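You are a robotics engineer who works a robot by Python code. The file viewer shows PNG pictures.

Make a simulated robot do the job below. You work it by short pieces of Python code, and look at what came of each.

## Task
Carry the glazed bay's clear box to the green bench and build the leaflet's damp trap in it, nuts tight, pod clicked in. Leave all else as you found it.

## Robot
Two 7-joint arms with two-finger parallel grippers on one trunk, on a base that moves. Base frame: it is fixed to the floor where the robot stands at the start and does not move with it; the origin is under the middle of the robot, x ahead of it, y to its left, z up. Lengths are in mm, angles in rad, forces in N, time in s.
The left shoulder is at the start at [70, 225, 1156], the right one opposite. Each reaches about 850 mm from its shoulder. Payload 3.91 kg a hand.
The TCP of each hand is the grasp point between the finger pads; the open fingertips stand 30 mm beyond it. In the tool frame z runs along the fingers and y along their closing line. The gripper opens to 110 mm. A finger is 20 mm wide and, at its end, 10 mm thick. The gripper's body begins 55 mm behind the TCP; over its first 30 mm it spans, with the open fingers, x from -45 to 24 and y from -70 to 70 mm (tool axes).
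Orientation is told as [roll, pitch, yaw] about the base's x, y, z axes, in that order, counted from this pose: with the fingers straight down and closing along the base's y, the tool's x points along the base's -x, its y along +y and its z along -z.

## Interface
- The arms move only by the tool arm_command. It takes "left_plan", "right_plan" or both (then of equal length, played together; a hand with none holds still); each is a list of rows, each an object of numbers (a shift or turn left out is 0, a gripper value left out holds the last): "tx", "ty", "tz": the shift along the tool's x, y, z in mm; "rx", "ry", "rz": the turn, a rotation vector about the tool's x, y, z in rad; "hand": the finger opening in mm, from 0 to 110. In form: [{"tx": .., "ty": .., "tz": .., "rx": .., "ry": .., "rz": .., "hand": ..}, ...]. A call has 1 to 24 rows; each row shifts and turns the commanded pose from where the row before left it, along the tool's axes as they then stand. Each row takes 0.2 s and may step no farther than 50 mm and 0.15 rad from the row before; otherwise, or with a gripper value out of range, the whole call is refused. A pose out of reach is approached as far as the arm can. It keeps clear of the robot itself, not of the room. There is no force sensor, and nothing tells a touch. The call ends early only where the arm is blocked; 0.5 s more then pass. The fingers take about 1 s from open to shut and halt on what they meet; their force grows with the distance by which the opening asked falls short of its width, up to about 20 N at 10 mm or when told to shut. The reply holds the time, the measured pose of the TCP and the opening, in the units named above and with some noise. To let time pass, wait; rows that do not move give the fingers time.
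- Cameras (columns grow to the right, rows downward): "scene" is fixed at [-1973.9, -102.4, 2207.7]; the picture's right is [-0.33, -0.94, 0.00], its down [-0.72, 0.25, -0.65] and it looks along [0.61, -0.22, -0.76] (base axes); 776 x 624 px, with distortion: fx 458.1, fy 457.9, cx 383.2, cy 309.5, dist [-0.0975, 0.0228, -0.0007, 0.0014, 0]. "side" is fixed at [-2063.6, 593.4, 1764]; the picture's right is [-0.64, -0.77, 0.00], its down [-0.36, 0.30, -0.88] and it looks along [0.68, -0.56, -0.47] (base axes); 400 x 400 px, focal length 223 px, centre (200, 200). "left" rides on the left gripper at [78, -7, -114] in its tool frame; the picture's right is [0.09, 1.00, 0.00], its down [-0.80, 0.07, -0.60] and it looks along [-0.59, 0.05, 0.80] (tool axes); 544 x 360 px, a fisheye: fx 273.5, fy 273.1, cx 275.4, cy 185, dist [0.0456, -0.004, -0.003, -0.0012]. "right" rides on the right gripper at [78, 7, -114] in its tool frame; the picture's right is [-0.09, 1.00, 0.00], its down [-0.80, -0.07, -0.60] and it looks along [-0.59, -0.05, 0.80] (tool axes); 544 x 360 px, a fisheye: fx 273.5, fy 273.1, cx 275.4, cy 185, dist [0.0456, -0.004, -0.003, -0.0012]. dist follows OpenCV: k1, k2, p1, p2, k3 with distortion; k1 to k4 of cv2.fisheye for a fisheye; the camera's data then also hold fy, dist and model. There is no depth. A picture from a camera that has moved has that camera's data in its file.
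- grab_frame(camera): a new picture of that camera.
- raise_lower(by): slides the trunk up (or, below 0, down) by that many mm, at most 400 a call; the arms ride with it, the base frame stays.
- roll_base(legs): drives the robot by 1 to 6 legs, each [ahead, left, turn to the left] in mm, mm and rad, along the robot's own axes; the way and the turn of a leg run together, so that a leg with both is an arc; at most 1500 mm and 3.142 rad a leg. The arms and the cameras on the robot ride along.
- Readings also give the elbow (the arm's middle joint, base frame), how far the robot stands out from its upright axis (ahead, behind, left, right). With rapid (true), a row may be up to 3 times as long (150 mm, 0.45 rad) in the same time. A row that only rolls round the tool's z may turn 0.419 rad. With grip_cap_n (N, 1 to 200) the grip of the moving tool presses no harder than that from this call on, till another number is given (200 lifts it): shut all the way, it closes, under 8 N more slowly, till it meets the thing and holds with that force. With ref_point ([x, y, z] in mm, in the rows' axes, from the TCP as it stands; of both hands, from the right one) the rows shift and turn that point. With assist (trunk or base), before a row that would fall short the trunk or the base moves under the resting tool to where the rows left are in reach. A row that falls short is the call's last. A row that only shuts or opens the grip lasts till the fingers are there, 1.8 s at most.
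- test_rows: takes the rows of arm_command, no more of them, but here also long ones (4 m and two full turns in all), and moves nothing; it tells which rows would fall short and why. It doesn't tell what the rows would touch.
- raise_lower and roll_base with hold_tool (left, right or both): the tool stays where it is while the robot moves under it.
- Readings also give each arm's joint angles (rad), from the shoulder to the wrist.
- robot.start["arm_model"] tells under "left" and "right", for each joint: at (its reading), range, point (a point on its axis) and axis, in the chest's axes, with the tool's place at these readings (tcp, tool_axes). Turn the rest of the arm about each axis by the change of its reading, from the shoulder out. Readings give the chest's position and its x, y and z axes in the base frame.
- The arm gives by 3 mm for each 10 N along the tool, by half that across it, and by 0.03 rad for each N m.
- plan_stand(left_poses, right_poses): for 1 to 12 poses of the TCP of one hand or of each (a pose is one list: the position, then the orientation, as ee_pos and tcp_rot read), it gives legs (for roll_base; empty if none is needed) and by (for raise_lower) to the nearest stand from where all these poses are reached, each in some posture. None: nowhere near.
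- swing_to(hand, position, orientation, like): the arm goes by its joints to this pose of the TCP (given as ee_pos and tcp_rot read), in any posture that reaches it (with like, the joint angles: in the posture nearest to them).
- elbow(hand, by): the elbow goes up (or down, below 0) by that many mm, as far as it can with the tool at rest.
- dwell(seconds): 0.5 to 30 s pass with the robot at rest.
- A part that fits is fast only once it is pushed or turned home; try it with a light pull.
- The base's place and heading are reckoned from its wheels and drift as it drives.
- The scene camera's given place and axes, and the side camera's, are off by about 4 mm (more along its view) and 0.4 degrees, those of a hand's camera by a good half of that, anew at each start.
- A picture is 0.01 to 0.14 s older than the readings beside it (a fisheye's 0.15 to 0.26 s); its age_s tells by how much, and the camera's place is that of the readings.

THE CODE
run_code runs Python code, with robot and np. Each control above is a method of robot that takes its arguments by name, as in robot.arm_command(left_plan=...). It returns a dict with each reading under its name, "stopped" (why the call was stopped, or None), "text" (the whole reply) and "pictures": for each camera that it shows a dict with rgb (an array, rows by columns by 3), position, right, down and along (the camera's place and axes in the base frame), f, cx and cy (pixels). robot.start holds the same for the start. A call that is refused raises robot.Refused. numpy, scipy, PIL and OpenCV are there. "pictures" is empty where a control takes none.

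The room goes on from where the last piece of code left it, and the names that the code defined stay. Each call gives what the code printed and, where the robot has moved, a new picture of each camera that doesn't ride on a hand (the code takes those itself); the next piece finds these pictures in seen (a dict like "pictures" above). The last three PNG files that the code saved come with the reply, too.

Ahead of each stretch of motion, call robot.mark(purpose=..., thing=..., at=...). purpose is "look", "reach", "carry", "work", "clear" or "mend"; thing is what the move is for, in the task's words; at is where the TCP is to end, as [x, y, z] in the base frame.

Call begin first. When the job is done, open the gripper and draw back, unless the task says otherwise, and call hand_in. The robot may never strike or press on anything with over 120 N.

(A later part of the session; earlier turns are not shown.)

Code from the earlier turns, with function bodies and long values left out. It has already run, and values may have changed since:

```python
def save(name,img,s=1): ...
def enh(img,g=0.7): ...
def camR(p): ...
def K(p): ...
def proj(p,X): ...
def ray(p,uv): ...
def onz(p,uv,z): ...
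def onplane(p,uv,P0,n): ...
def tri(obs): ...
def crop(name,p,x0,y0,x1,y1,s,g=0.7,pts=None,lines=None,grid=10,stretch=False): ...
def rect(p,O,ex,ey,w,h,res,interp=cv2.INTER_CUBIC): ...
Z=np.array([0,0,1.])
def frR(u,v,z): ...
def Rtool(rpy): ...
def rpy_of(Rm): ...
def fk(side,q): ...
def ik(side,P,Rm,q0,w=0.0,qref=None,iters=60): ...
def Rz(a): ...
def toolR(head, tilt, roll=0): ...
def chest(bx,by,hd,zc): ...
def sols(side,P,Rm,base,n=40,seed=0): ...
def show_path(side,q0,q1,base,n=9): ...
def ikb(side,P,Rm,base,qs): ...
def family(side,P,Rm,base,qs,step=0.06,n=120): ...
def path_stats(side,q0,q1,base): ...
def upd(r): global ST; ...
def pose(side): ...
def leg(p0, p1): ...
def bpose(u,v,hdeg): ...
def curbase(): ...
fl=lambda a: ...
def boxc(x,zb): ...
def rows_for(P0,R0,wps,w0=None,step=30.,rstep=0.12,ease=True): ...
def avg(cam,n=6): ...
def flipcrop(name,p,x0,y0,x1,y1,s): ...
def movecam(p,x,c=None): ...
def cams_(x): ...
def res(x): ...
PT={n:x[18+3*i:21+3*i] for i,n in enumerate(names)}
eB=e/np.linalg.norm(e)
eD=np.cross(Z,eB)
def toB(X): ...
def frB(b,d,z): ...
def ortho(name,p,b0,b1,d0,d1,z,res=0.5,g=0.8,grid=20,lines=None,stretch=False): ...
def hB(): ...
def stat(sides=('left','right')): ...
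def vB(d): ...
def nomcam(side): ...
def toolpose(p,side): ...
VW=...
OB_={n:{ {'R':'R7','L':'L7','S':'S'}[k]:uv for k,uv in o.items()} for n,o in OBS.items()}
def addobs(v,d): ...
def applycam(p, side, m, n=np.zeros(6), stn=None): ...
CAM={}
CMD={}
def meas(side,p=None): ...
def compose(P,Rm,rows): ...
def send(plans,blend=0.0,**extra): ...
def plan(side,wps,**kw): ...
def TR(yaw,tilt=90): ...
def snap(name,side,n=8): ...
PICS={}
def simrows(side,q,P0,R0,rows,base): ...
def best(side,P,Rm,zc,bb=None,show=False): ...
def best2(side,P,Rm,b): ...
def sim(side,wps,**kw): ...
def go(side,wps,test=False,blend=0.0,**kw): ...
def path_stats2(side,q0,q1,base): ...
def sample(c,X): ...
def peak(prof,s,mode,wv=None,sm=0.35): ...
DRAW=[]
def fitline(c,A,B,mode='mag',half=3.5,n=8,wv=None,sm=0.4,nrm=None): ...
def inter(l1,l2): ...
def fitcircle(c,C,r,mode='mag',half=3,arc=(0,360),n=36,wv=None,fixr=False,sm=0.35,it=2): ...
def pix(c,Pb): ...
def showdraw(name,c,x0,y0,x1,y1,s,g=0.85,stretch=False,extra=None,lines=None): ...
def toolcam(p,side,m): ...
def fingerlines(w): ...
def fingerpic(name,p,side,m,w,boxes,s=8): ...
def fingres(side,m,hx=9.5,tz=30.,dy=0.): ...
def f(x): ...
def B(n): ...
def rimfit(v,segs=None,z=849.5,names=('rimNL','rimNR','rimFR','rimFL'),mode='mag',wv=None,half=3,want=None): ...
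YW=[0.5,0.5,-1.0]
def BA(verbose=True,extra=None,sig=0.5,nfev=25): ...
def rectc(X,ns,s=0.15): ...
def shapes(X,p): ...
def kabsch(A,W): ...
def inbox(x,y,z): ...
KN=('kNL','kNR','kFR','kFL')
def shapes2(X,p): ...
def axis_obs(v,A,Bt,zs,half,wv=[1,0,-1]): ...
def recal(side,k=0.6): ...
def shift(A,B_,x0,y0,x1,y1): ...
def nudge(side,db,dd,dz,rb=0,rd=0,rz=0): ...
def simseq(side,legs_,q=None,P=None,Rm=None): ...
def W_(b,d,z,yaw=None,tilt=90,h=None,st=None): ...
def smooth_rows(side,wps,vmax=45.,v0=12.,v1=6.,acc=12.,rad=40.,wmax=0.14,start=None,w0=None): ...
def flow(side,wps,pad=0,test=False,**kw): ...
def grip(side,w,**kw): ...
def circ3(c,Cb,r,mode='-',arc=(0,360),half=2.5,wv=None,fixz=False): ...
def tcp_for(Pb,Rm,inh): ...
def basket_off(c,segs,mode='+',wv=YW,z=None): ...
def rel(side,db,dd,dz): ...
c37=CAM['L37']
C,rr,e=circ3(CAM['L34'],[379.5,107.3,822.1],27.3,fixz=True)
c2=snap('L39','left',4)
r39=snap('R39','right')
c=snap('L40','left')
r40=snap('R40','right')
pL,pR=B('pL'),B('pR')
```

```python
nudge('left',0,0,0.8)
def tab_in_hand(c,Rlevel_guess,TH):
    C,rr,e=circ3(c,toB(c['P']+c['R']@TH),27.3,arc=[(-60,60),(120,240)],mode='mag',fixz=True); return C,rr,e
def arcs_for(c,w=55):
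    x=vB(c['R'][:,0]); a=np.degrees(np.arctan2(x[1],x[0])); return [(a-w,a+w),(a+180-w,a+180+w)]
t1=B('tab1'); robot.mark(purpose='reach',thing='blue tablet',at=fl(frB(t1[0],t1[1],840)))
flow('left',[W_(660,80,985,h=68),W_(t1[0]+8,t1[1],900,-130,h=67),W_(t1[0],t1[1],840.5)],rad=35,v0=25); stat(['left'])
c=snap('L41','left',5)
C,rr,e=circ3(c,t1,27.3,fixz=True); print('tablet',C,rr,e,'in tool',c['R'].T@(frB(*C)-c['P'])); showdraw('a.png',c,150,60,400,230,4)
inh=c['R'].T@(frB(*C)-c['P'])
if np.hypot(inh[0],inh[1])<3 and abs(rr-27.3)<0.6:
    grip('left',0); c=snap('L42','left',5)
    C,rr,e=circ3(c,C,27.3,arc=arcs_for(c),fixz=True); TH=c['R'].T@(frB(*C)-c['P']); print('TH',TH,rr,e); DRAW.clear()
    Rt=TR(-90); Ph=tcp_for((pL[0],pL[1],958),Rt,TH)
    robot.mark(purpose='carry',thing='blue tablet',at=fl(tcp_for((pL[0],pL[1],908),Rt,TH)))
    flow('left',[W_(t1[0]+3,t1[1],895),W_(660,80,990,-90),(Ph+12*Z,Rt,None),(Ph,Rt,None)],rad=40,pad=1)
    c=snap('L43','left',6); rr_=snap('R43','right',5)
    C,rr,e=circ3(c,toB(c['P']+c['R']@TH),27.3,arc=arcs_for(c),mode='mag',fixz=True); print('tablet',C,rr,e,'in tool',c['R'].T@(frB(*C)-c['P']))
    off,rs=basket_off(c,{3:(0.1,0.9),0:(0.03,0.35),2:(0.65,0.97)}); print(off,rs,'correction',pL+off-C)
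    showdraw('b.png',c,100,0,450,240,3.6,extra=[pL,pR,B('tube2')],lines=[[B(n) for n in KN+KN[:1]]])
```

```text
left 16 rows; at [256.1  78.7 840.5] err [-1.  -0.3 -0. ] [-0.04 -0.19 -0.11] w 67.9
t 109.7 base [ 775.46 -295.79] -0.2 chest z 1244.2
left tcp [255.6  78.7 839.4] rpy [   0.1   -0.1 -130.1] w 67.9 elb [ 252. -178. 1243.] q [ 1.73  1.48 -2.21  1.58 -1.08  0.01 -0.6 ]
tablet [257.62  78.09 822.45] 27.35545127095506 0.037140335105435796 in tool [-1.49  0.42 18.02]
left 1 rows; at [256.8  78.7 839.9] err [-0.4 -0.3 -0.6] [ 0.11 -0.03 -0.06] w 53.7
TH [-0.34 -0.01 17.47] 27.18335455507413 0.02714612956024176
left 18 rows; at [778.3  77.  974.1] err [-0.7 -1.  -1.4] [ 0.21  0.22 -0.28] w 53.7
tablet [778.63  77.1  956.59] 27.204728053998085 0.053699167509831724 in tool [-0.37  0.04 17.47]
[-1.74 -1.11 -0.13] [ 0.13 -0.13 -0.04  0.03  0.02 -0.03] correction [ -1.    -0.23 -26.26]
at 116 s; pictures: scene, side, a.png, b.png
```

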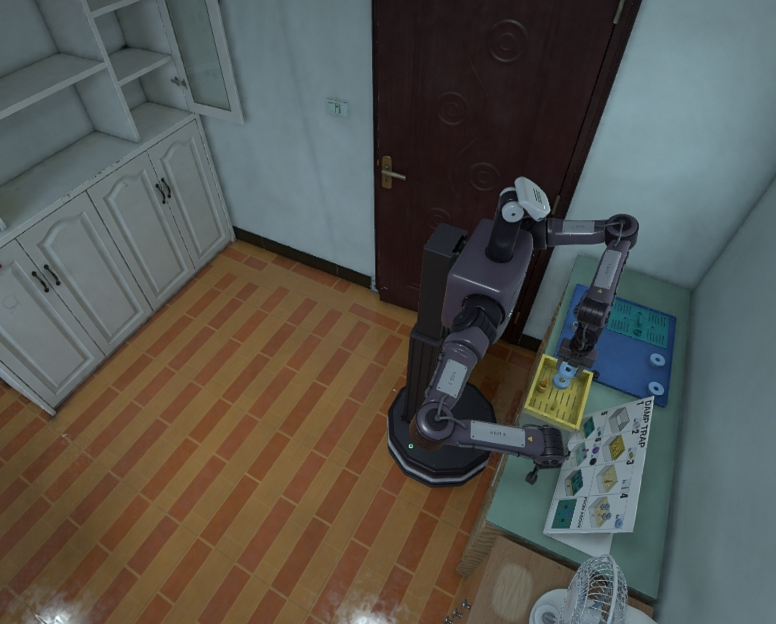

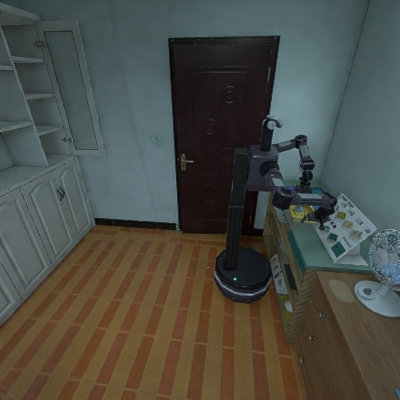

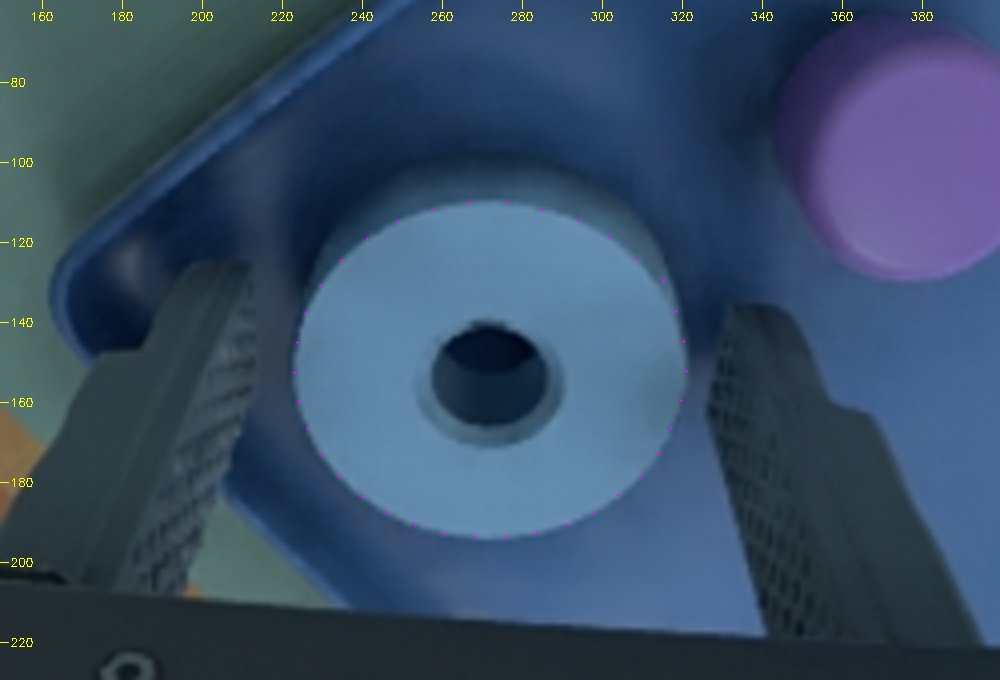

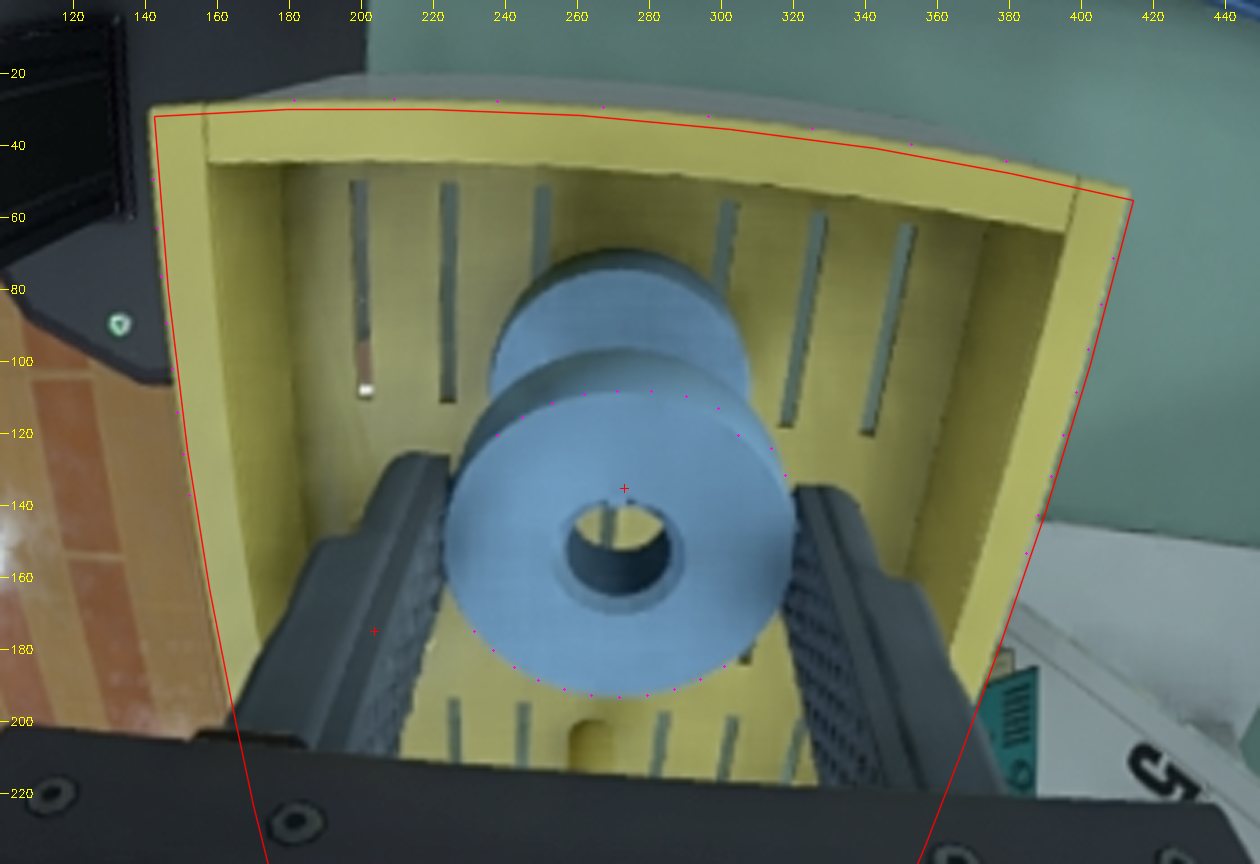

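```python
Ct,rr,e=circ3(CAM['L40'],[779.5,78,888.5],27.2,mode='mag',arc=[(60,300)]); print('first tablet top',Ct,rr); DRAW.clear()
def slide_down(d,zdown):
    rows=plan('left',[(rel('left',d[0],d[1],-7),None,None,8),(rel('left',d[0],d[1],zdown+8),None,None,9),(rel('left',d[0],d[1],zdown),None,None,3)])+[{'tx':0.}]
    return send({'left':rows})
d=pL+off-C; slide_down(d,907.0+off[2]-C[2])
c=snap('L44','left',5); rr_=snap('R44','right',5)
C1,rr,e=circ3(c,toB(c['P']+c['R']@TH),27.3,arc=arcs_for(c),mode='mag',fixz=True); print('tablet',C1,rr,e,'in tool',c['R'].T@(frB(*C1)-c['P']))
print(basket_off(c,{3:(0.1,0.9),0:(0.03,0.25),2:(0.75,0.97)}),shift(CAM['R43'],rr_,300,150,360,175))
showdraw('a.png',c,100,0,450,240,3.6)
crop('b.png',rr_,220,140,340,230,10,stretch=True)
```

```text
first tablet top [778.54  76.79 892.79] 27.7479468269551
left 9 rows; at [777.8  76.9 927.5] err [-0.3 -0.9  1.8] [ 0.28  0.27 -0.31] w 53.7
tablet [778.03  77.05 910.08] 27.209136606640847 0.03145764733895007 in tool [-0.35  0.1  17.47]
(array([-1.02, -1.12, -0.12]), array([-0.03,  0.03,  0.14, -0.14, -0.02,  0.02])) (0.991, array([-0.14,  0.53], dtype=float32))
at 118 s; pictures: scene, side, a.png, b.png
```

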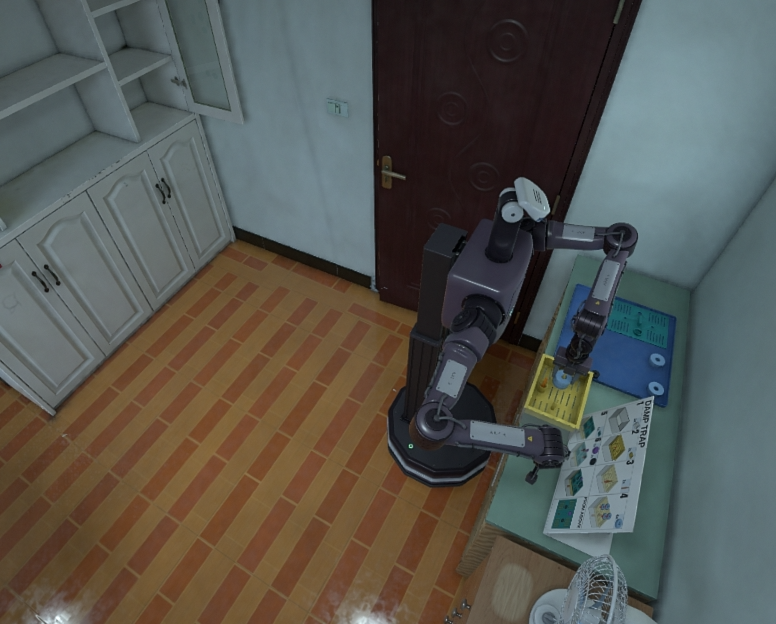

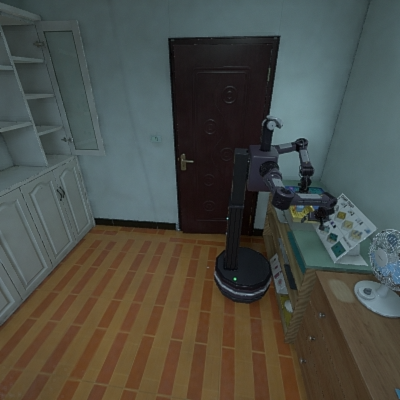

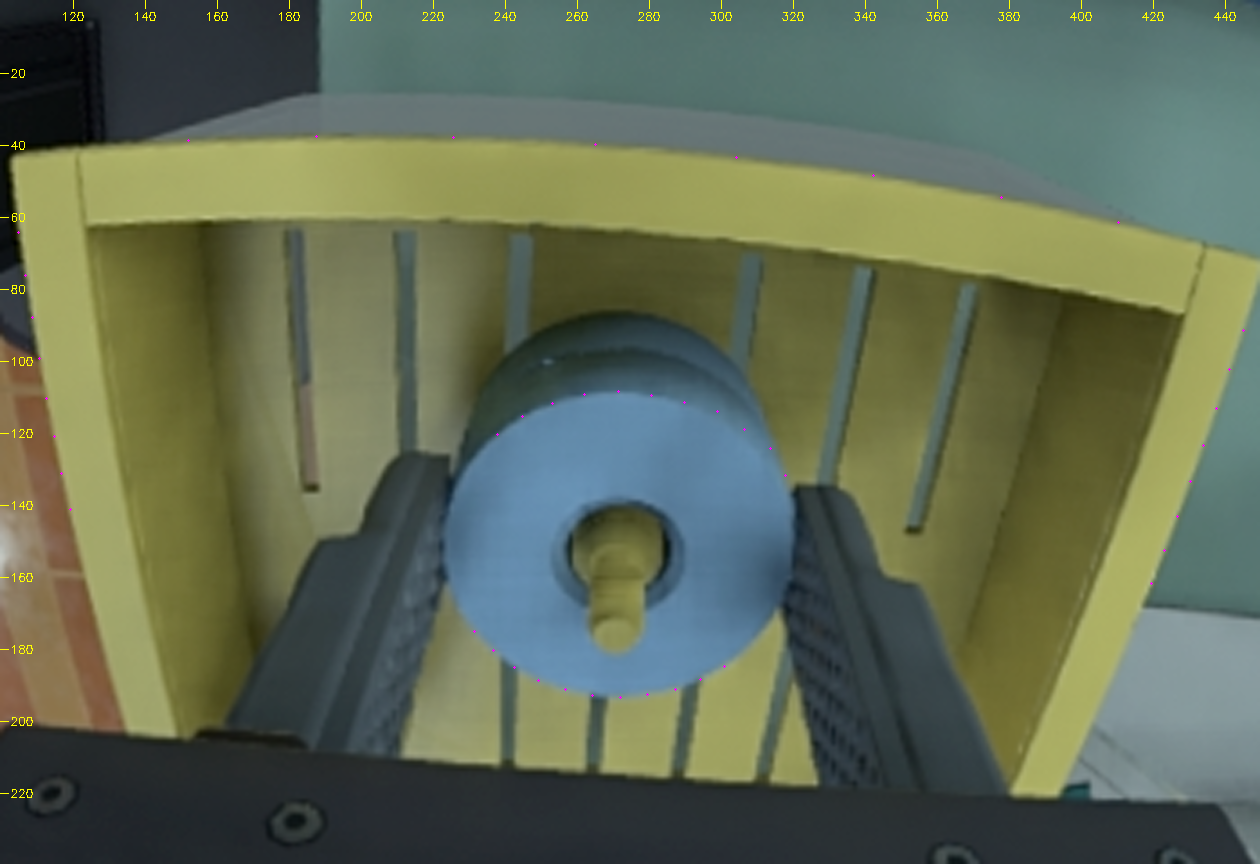

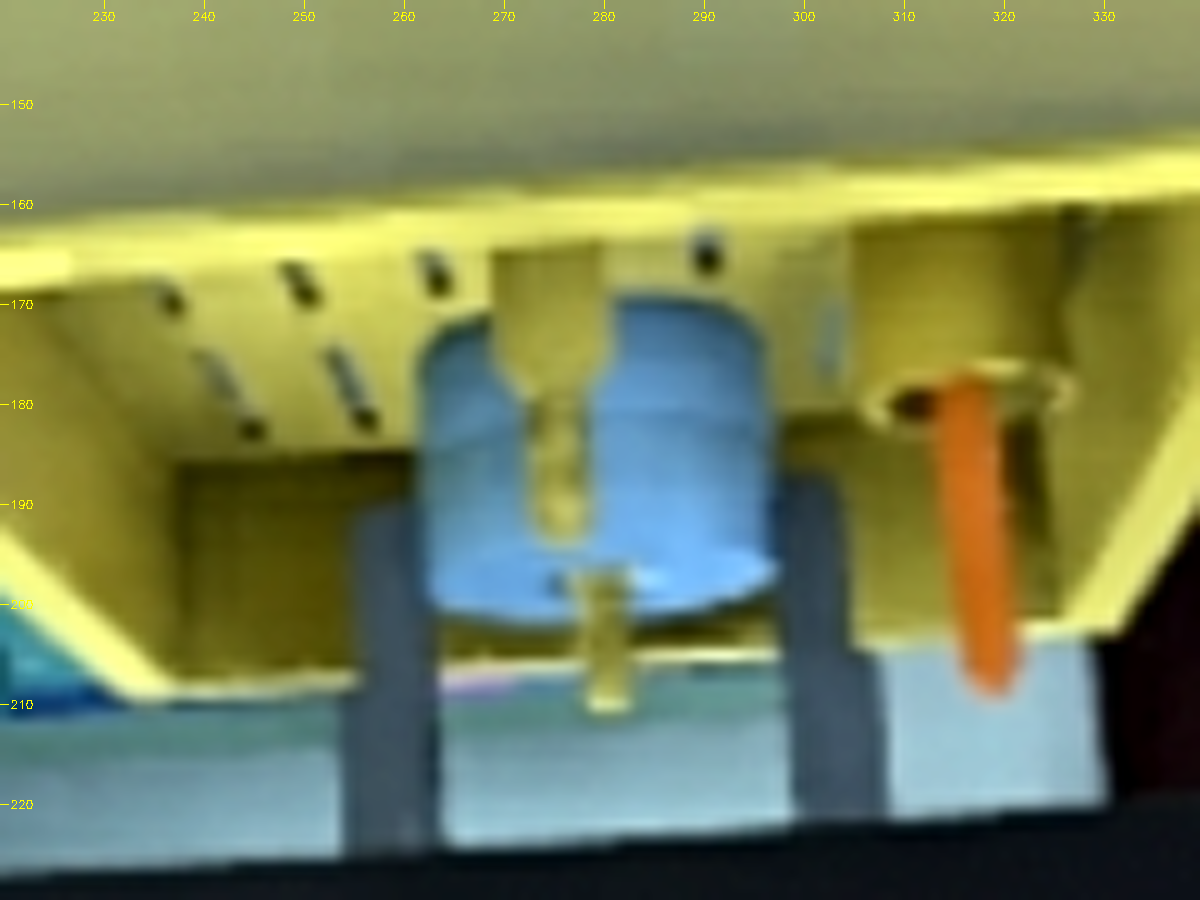

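```python
robot.mark(purpose='clear',thing='blue tablet',at=fl(frB(778,78,975)))
grip('left',67)
t4=B('tab4'); Rg4=TR(0,72); tz=Rg4[:,2]; G4=frB(t4[0],t4[1],811.5)-29.5*tz
robot.mark(purpose='reach',thing='blue tablet',at=fl(G4))
wp=[W_(778,78,985),W_(690,220,965,-45,80),(G4-55*tz,Rg4,66),(G4,Rg4,66)]
flow('left',wp,rad=35,v0=10); stat(['left'])
c=snap('L45','left',5); rr_=snap('R45','right',5)
C,rr,e=circ3(c,t4,27.3,fixz=True); inh=c['R'].T@(frB(*C)-c['P']); print('tablet',C,rr,e,'in tool',inh,'planned',Rg4.T@(frB(*t4)-G4)); showdraw('a.png',c,150,60,400,230,4)
crop('b.png',rr_,220,140,340,230,8,stretch=True)
```

```text
left 1 rows; at [777.3  77.8 925.7] err [-0.8  0.  -0.1] [ 0.27  0.04 -0.27] w 66.9
left 17 rows; at [604.9 396.3 838.3] err [-1.5 -0.5 -1.2] [ 0.05  0.04 -0.07] w 66.9
t 122.8 base [ 775.46 -295.79] -0.2 chest z 1246.4
left tcp [604.1 396.8 837.7] rpy [  0.1 -18.   -0.2] w 66.9 elb [ 494.   67. 1203.] q [ 1.45  0.25 -2.    0.78 -0.89  0.04  2.22]
tablet [604.02 407.38 822.47] 27.392126636399517 0.06862880940830607 in tool [-5.6   0.92 18.49] planned [-3.39  0.   19.07]
at 123 s; pictures: scene, side, a.png, b.png
```

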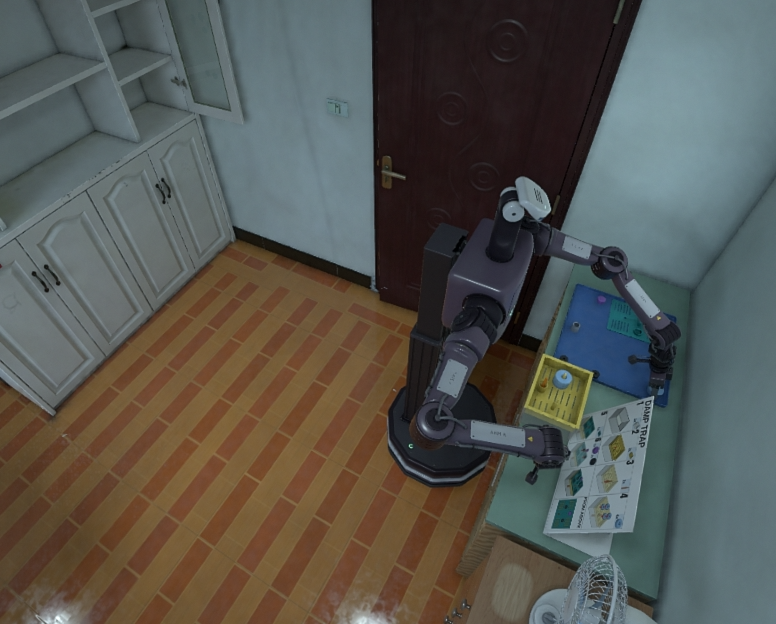

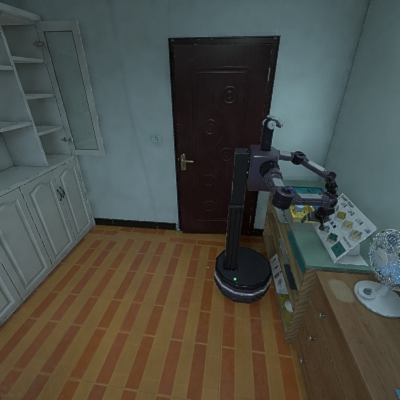

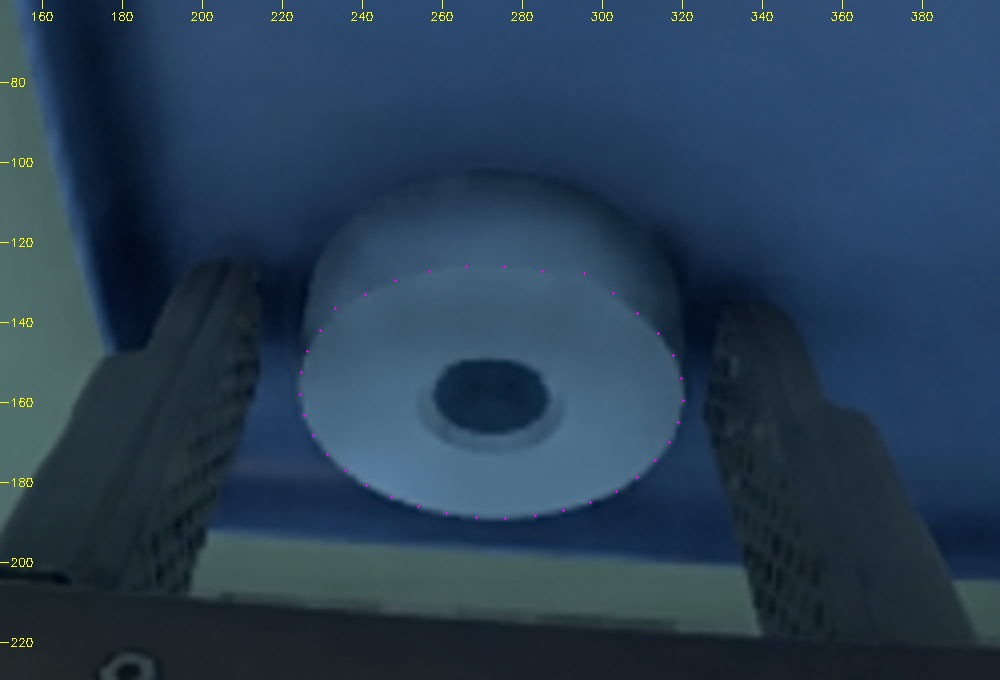

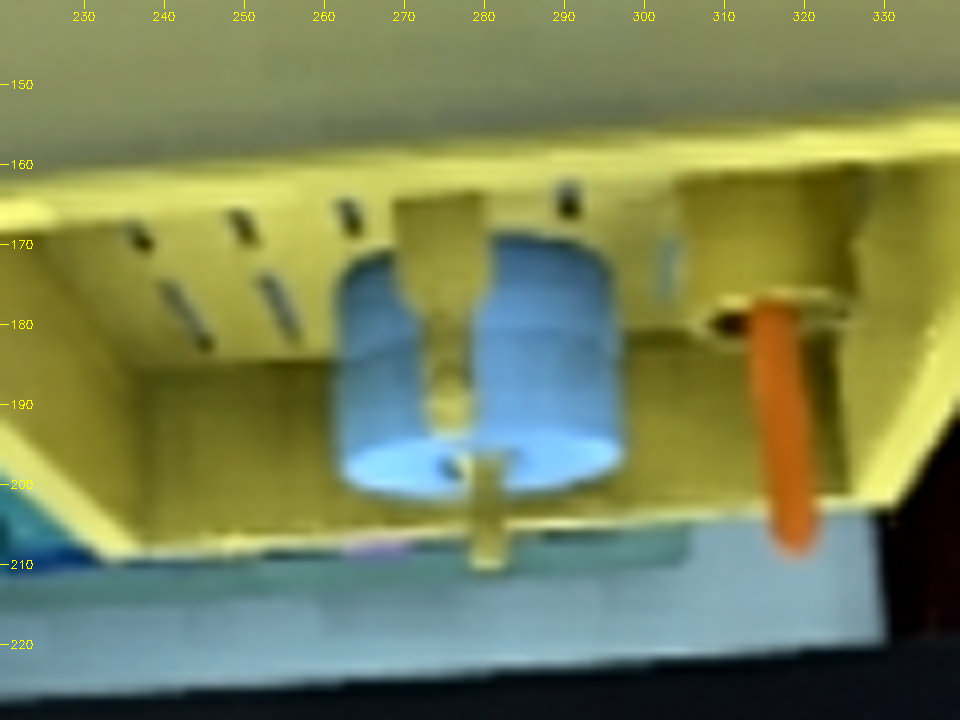

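```python
def carry_tab(name,C,via,post,Rt):
    global TH
    grip('left',0); c=snap(name+'g','left',5)
    C,rr,e=circ3(c,C,27.3,arc=arcs_for(c),fixz=True); TH=c['R'].T@(frB(*C)-c['P']); print('TH',TH,rr,e); DRAW.clear()
    Ph=tcp_for((post[0]-1,post[1]-0.5,959),Rt,TH)
    robot.mark(purpose='carry',thing='blue tablet',at=fl(tcp_for((post[0],post[1],900),Rt,TH)))
    flow('left',via+[(Ph+18*Z,Rt,None),(Ph,Rt,None)],rad=40,pad=1)
    c=snap(name+'h','left',6); rr_=snap(name+'r','right',5)
    C,rr,e=circ3(c,toB(c['P']+c['R']@TH),27.3,arc=arcs_for(c),mode='mag',fixz=True); print('tablet',C,rr,e,'in tool',c['R'].T@(frB(*C)-c['P']))
    return c,rr_,C
g=toB(CMD['left'][0])
c,rr_,C=carry_tab('T4',C,[W_(g[0],g[1]-8,g[2]+55),W_(700,170,1000,-55,72)],pR,TR(-90,72))
off,rs=basket_off(c,{1:(0.35,0.65),0:(0.3,0.55),2:(0.3,0.7)}); print(off,rs,'correction',pR+off-C)
showdraw('a.png',c,60,0,500,240,3.1,extra=[pL,pR,B('tube2')],lines=[[B(n) for n in KN+KN[:1]]])
crop('b.png',rr_,220,140,340,230,10,stretch=True,pts=[frB(C[0],C[1],C[2]-20),PT['pR']])
```

```text
left 1 rows; at [604.9 396.6 838.7] err [-1.5 -0.3 -0.9] [ 0.03 -0.11  0.06] w 55.0
TH [-5.24 -0.06 18.73] 27.47166689601218 0.0775046181060084
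left 18 rows; at [877.8  76.  974.6] err [-0.1 -1.8 -0.6] [ 0.03  0.06 -0.38] w 55.0
tablet [888.51  75.99 958.35] 27.309871286451344 0.05526613832804195 in tool [-5.22  0.02 18.72]
[ 1.48 -0.43 -2.09] [-0.12  0.12 -0.17  0.06 -0.23  0.12] correction [  2.61   1.83 -29.89]
at 128 s; pictures: scene, side, a.png, b.png
```

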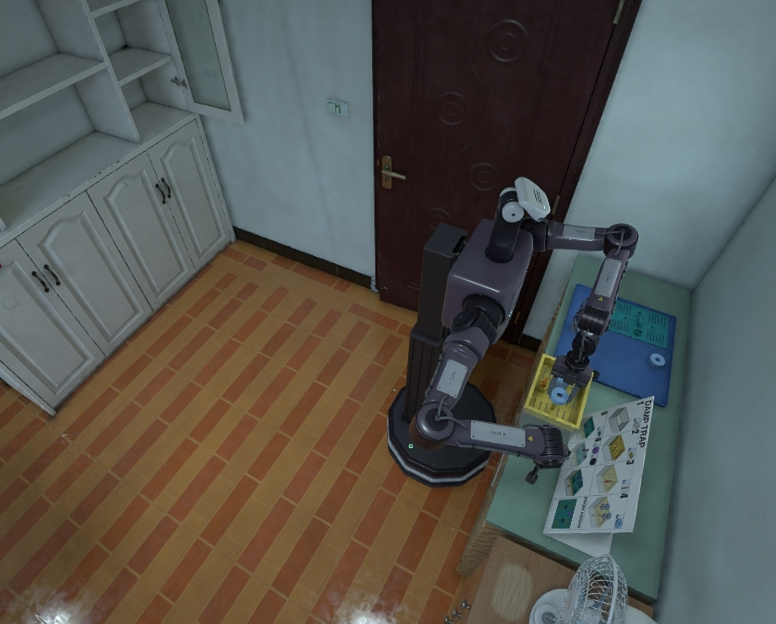

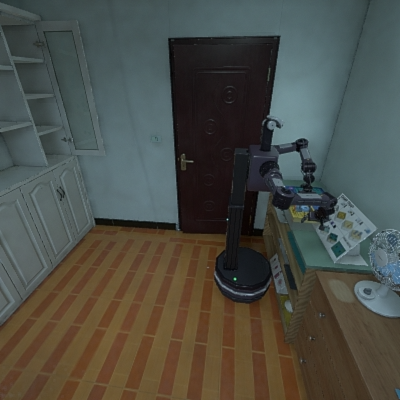

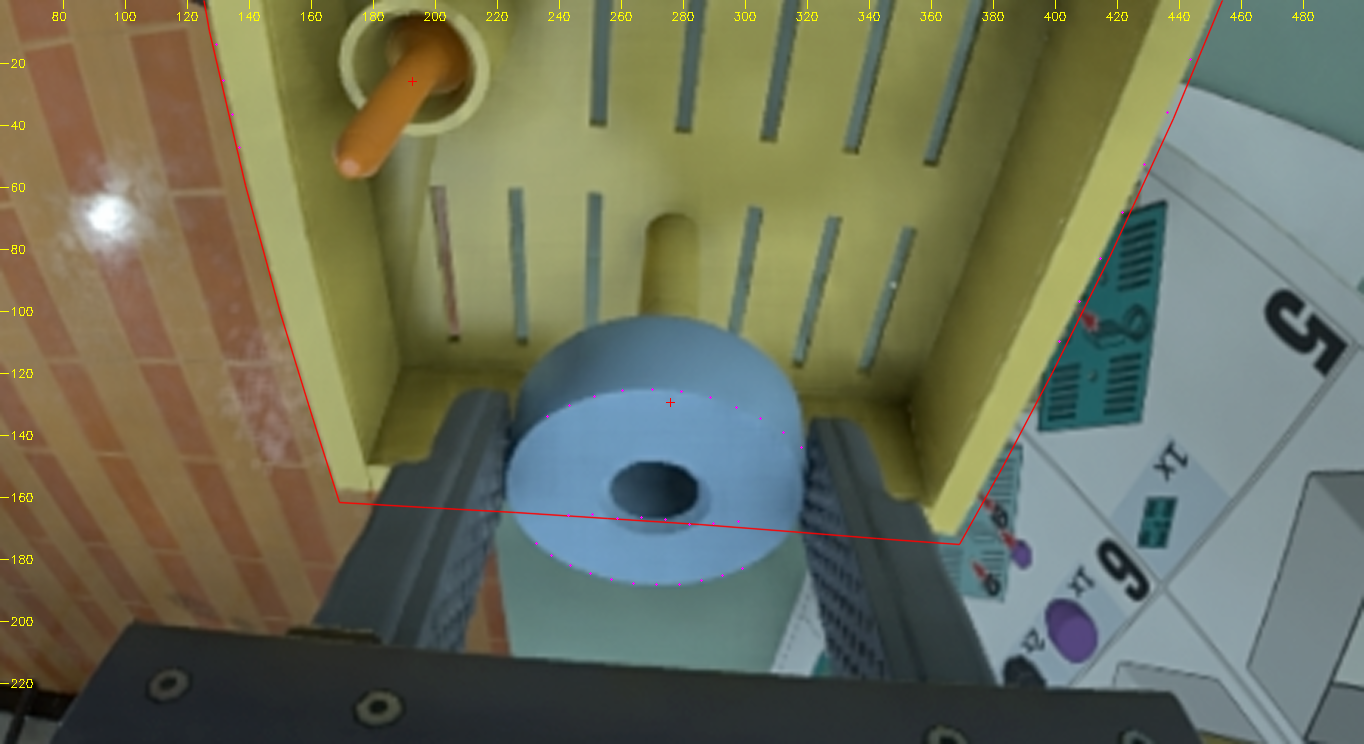

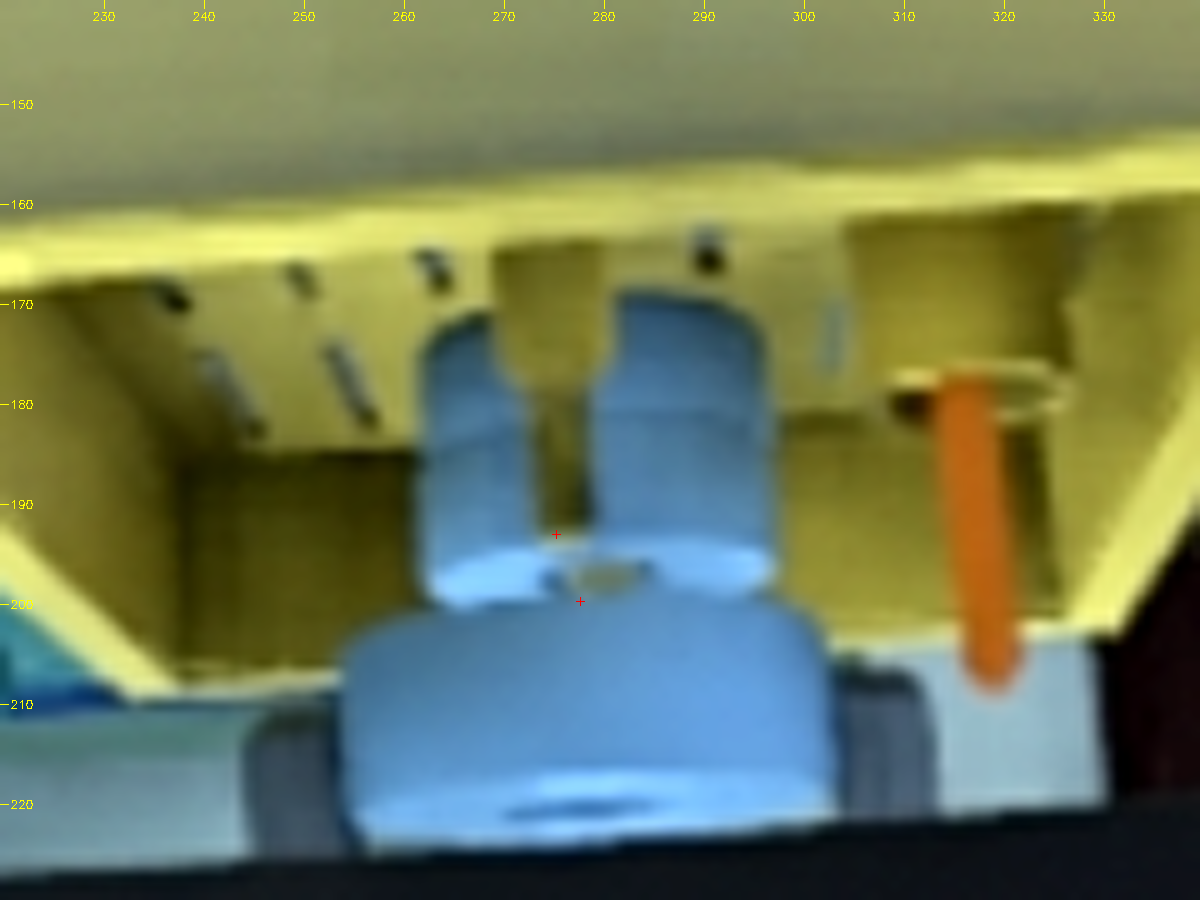

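```python
def basket_off2(c,segs,circ=(),pts=()):
    Cn=[B(n) for n in KN]; cp=toB(c['position']); rows=[];rhs=[]
    def add(Q,Pm,nr,w=1.): rows.append(w*np.array([nr[0],nr[1],(Q-cp)@nr/(cp[2]-Q[2])])); rhs.append(w*(Pm-Q)@nr)
    for i,(a,b) in segs.items():
        A,B_=Cn[i],Cn[(i+1)%4]; P0,P1,e=fitline(c,A+a*(B_-A),A+b*(B_-A),mode='+',wv=YW,half=3.5)
        t=(B_-A)/np.linalg.norm(B_-A); nr=np.cross([0,0,1.],t)
        for Pm,f in((P0,a),(P1,b)): add(A+f*(B_-A),Pm,nr)
    for Q,r_,mode,arc in circ:
        Cm,rr,e,k=fitcircle(c,Q,r_,mode,half=3,arc=arc,it=3); print('circle',Cm,rr,e)
        for nr in np.eye(3)[:2]: add(Q,Cm,nr,1.5)
    for Q,uv in pts:
        Pm=toB(onz(c,uv,Q[2])[0])
        for nr in np.eye(3)[:2]: add(Q,Pm,nr)
    rows=np.r_[np.array(rows),[[0,0,0.2],[0.02,0,0],[0,0.02,0]]]; x=np.linalg.lstsq(rows,np.r_[rhs,0,0,0],rcond=None)[0]
    return x,np.round(rows[:-3]@x-rhs,2)
off,rs=basket_off2(c,{0:(0.45,0.92),2:(0.08,0.55)},circ=[(B('tube2')+[-2,0,0],13.4,'ridge',[(30,250)])]); print(off,rs,'correction',pR+off-C)
print('post base near edge',toB(onz(c,(276.3,68.3),870.3+off[2])[0])+[7,0,0],'map',pR+off)
print('float tip',toB(onz(c,(172.7,53.5),938.5+off[2])[0])-off)
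showdraw('a.png',c,60,0,500,240,3.1,extra=[pR+off,B('tube2')+off],lines=[[B(n)+off for n in KN+KN[:1]]])
```

```text
circle [831.8   23.07 900.97] 13.520835263768223 0.10446997893366294
[-0.06 -0.79 -2.16] [-0.27 -0.25 -0.35  0.4   0.    0.38] correction [  1.07   1.46 -29.95]
post base near edge [888.72  76.57 868.14] map [889.58  77.45 928.39]
float tip [835.35  23.1  938.5 ]
at 128 s; pictures: a.png
```

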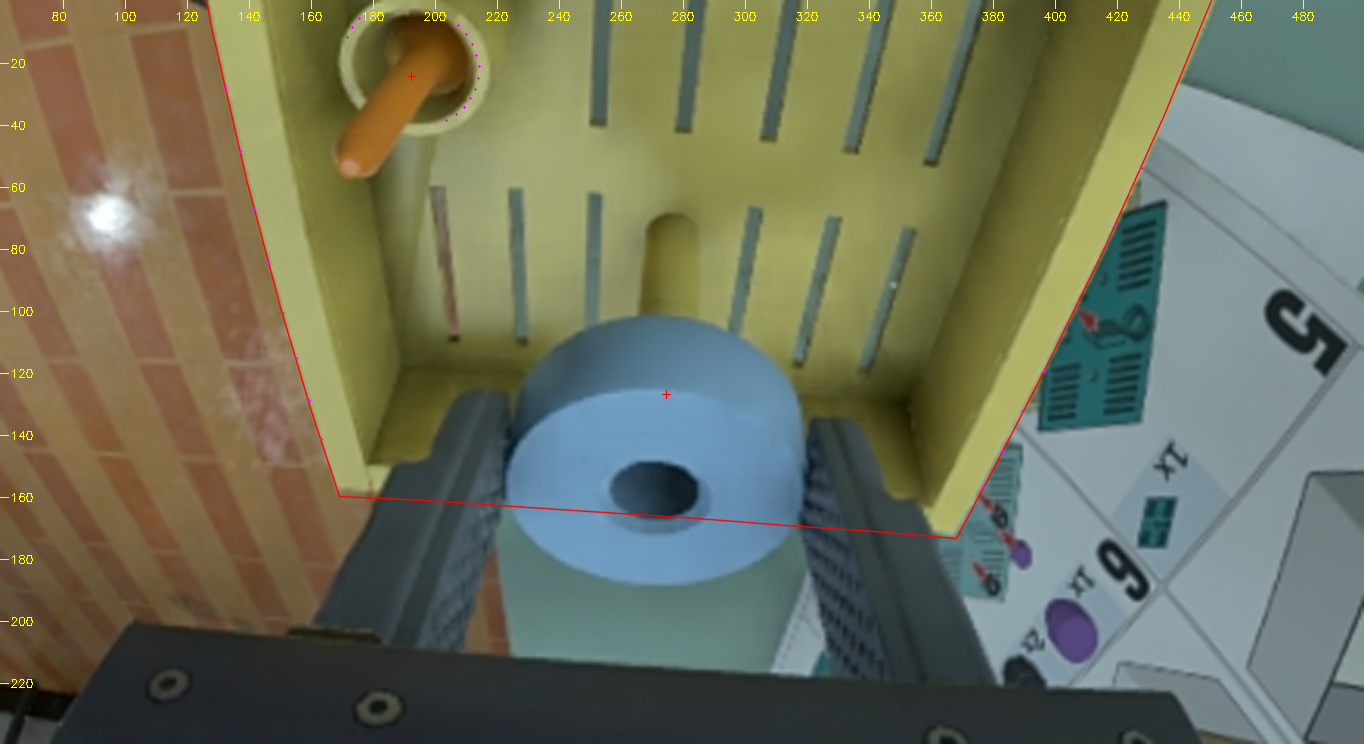

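```python
slide_down([-0.4,1.3],-69.6)
c=snap('T4d','left',5); rr_=snap('T4dr','right',5)
C1,rr,e=circ3(c,toB(c['P']+c['R']@TH),27.3,arc=arcs_for(c),mode='mag',fixz=True); print('tablet',C1,rr,e,'in tool',c['R'].T@(frB(*C1)-c['P']))
print(shift(CAM['T4r'],rr_,325,150,360,175))
showdraw('a.png',c,60,0,500,240,3.1,lines=[[B(n) for n in KN+KN[:1]]])
crop('b.png',rr_,220,140,340,230,10,stretch=True)
```

```text
left 12 rows; at [876.4  79.1 907.1] err [-1.   0.   1.6] [ 0.1  -0.09 -0.26] w 55.0
tablet [887.36  79.11 890.97] 27.40761372840728 0.04938825824144466 in tool [-5.36 -0.   18.77]
(0.986, array([-0.97,  0.11], dtype=float32))
at 131 s; pictures: scene, side, a.png, b.png
```

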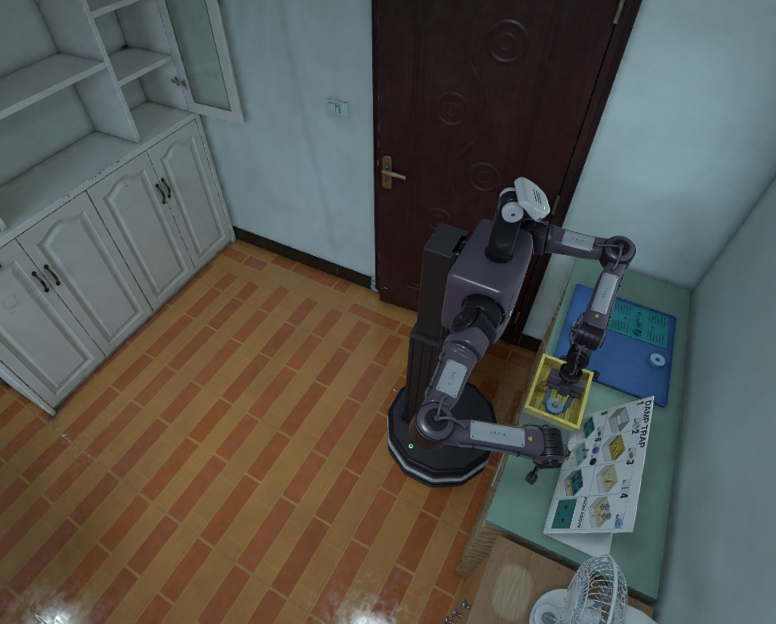

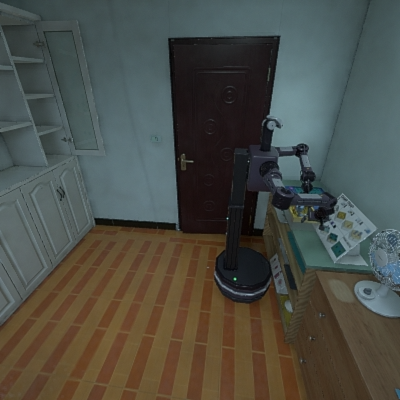

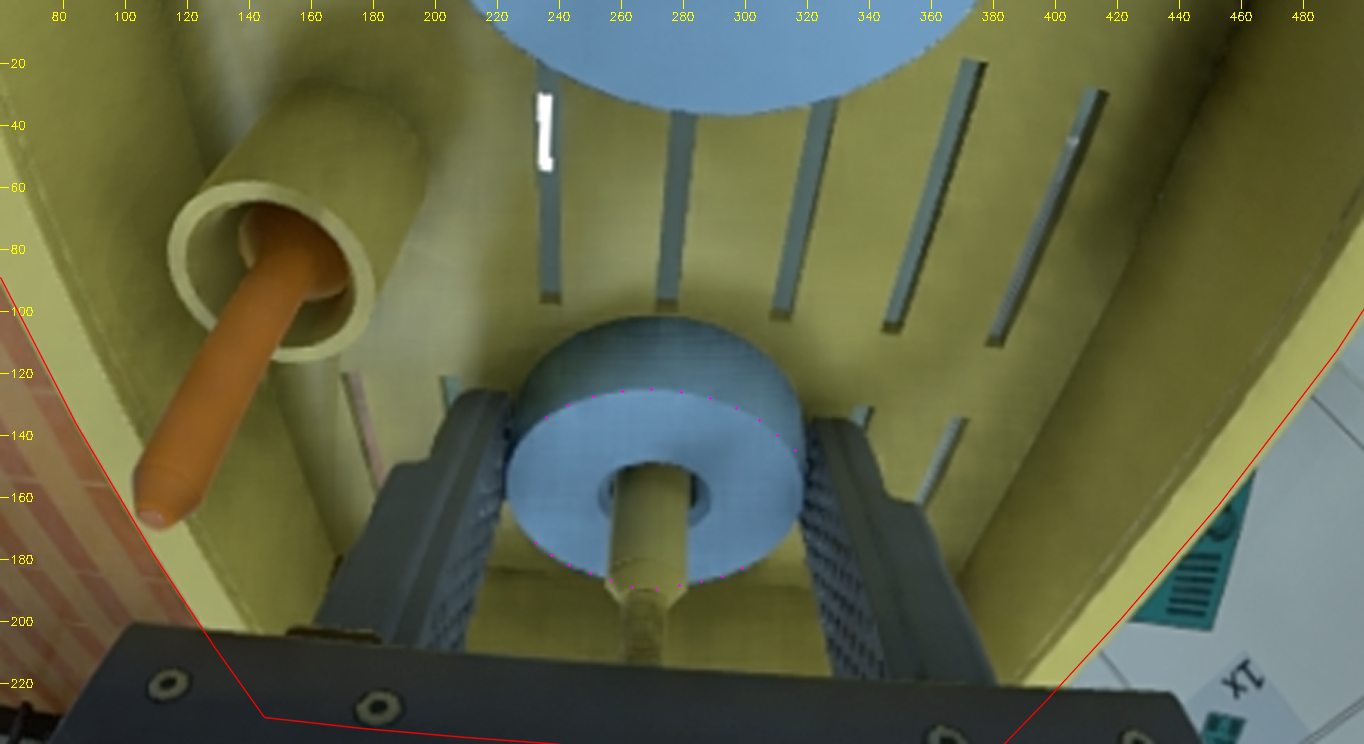

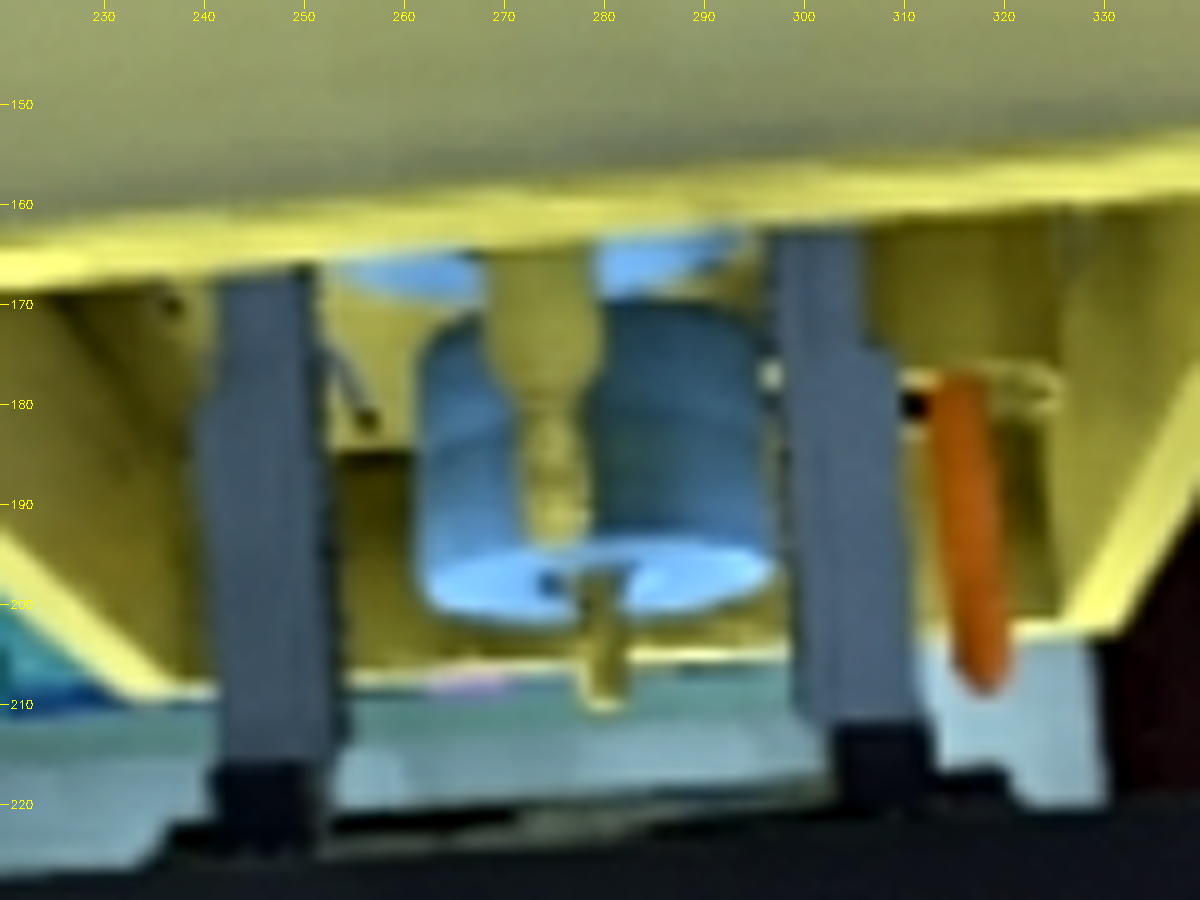

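```python
robot.mark(purpose='clear',thing='blue tablet',at=fl(frB(877,79,985)))
grip('left',67)
t3=B('tab3'); G3=frB(t3[0]-0.3,t3[1]+2.0,812.5)-29.5*tz
robot.mark(purpose='reach',thing='blue tablet',at=fl(G3))
g=toB(CMD['left'][0])
wp=[W_(g[0],g[1],992),W_(690,170,992,-55,72),(G3-55*tz,Rg4,67),(G3,Rg4,67)]
flow('left',wp,rad=35,v0=10); stat(['left'])
c=snap('L46','left',5); rr_=snap('R46','right',6)
C,rr,e=circ3(c,t3,27.3,fixz=True); inh=c['R'].T@(frB(*C)-c['P']); print('tablet',C,rr,e,'in tool',inh); showdraw('c.png',c,150,60,400,230,4)
if abs(inh[0]+3.4)<3 and abs(inh[1])<3 and abs(rr-27.3)<0.6:
    g=toB(CMD['left'][0])
    c,rr_,C=carry_tab('T3',C,[W_(g[0],g[1]-8,g[2]+55),W_(700,160,1000,-55,72)],pR+[0,1.5,0],TR(-90,72))
    off,rs=basket_off2(c,{0:(0.45,0.92),2:(0.08,0.55)},circ=[(B('tube2'),13.4,'ridge',[(30,250)])]); print(off,rs,'correction',pR+off-C)
    Ct,rr,e=circ3(c,[888,79,889],27.2,mode='mag',arc=[(110,250)],fixz=True); print('lower tablet',Ct,rr,e)
    showdraw('a.png',c,60,0,500,240,3.1,extra=[pR+off,B('tube2')+off],lines=[[B(n)+off for n in KN+KN[:1]]])
    crop('b.png',rr_,220,140,340,230,10,stretch=True,pts=[frB(C[0],C[1],C[2]-20),PT['pR']])
```

```text
left 1 rows; at [877.   79.1 904.9] err [-0.4  0.  -0.7] [ 0.08  0.11 -0.27] w 66.9
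left 18 rows; at [470.4 390.4 840.9] err [0.1 0.6 0.4] [-0.05  0.15 -0.  ] w 66.9
t 135.7 base [ 775.46 -295.79] -0.2 chest z 1247.0
left tcp [470.5 390.3 841.1] rpy [  0.2 -17.9  -0. ] w 66.9 elb [ 419.   46. 1212.] q [ 1.47  0.51 -2.04  0.85 -0.82  0.12  2.05]
tablet [469.09 399.05 822.42] 27.635488675622454 0.12562523909951828 in tool [-2.56  1.29 20.3 ]
left 1 rows; at [469.7 390.4 841.2] err [-0.6  0.7  0.7] [-0.03 -0.14  0.02] w 53.2
TH [-1.39  0.03 20.24] 27.473365199904023 0.080434200662161
left 18 rows; at [879.7  78.  979. ] err [-1.4 -1.2  1.1] [ 0.37 -0.16 -0.12] w 53.2
tablet [887.26  78.42 960.17] 27.49771133380279 0.05137483336167925 in tool [-1.37  0.28 20.23]
circle [832.01  25.2  900.97] 13.535869434276798 0.048169881902076384
[-2.24  1.66 -1.18] [-0.18 -0.34  0.41 -0.32  0.    0.4 ] correction [  0.14   1.49 -30.79]
lower tablet [887.35  81.35 889.  ] 28.40288606637548 0.07757956180799574
at 141 s; pictures: scene, side, c.png, a.png, b.png
```

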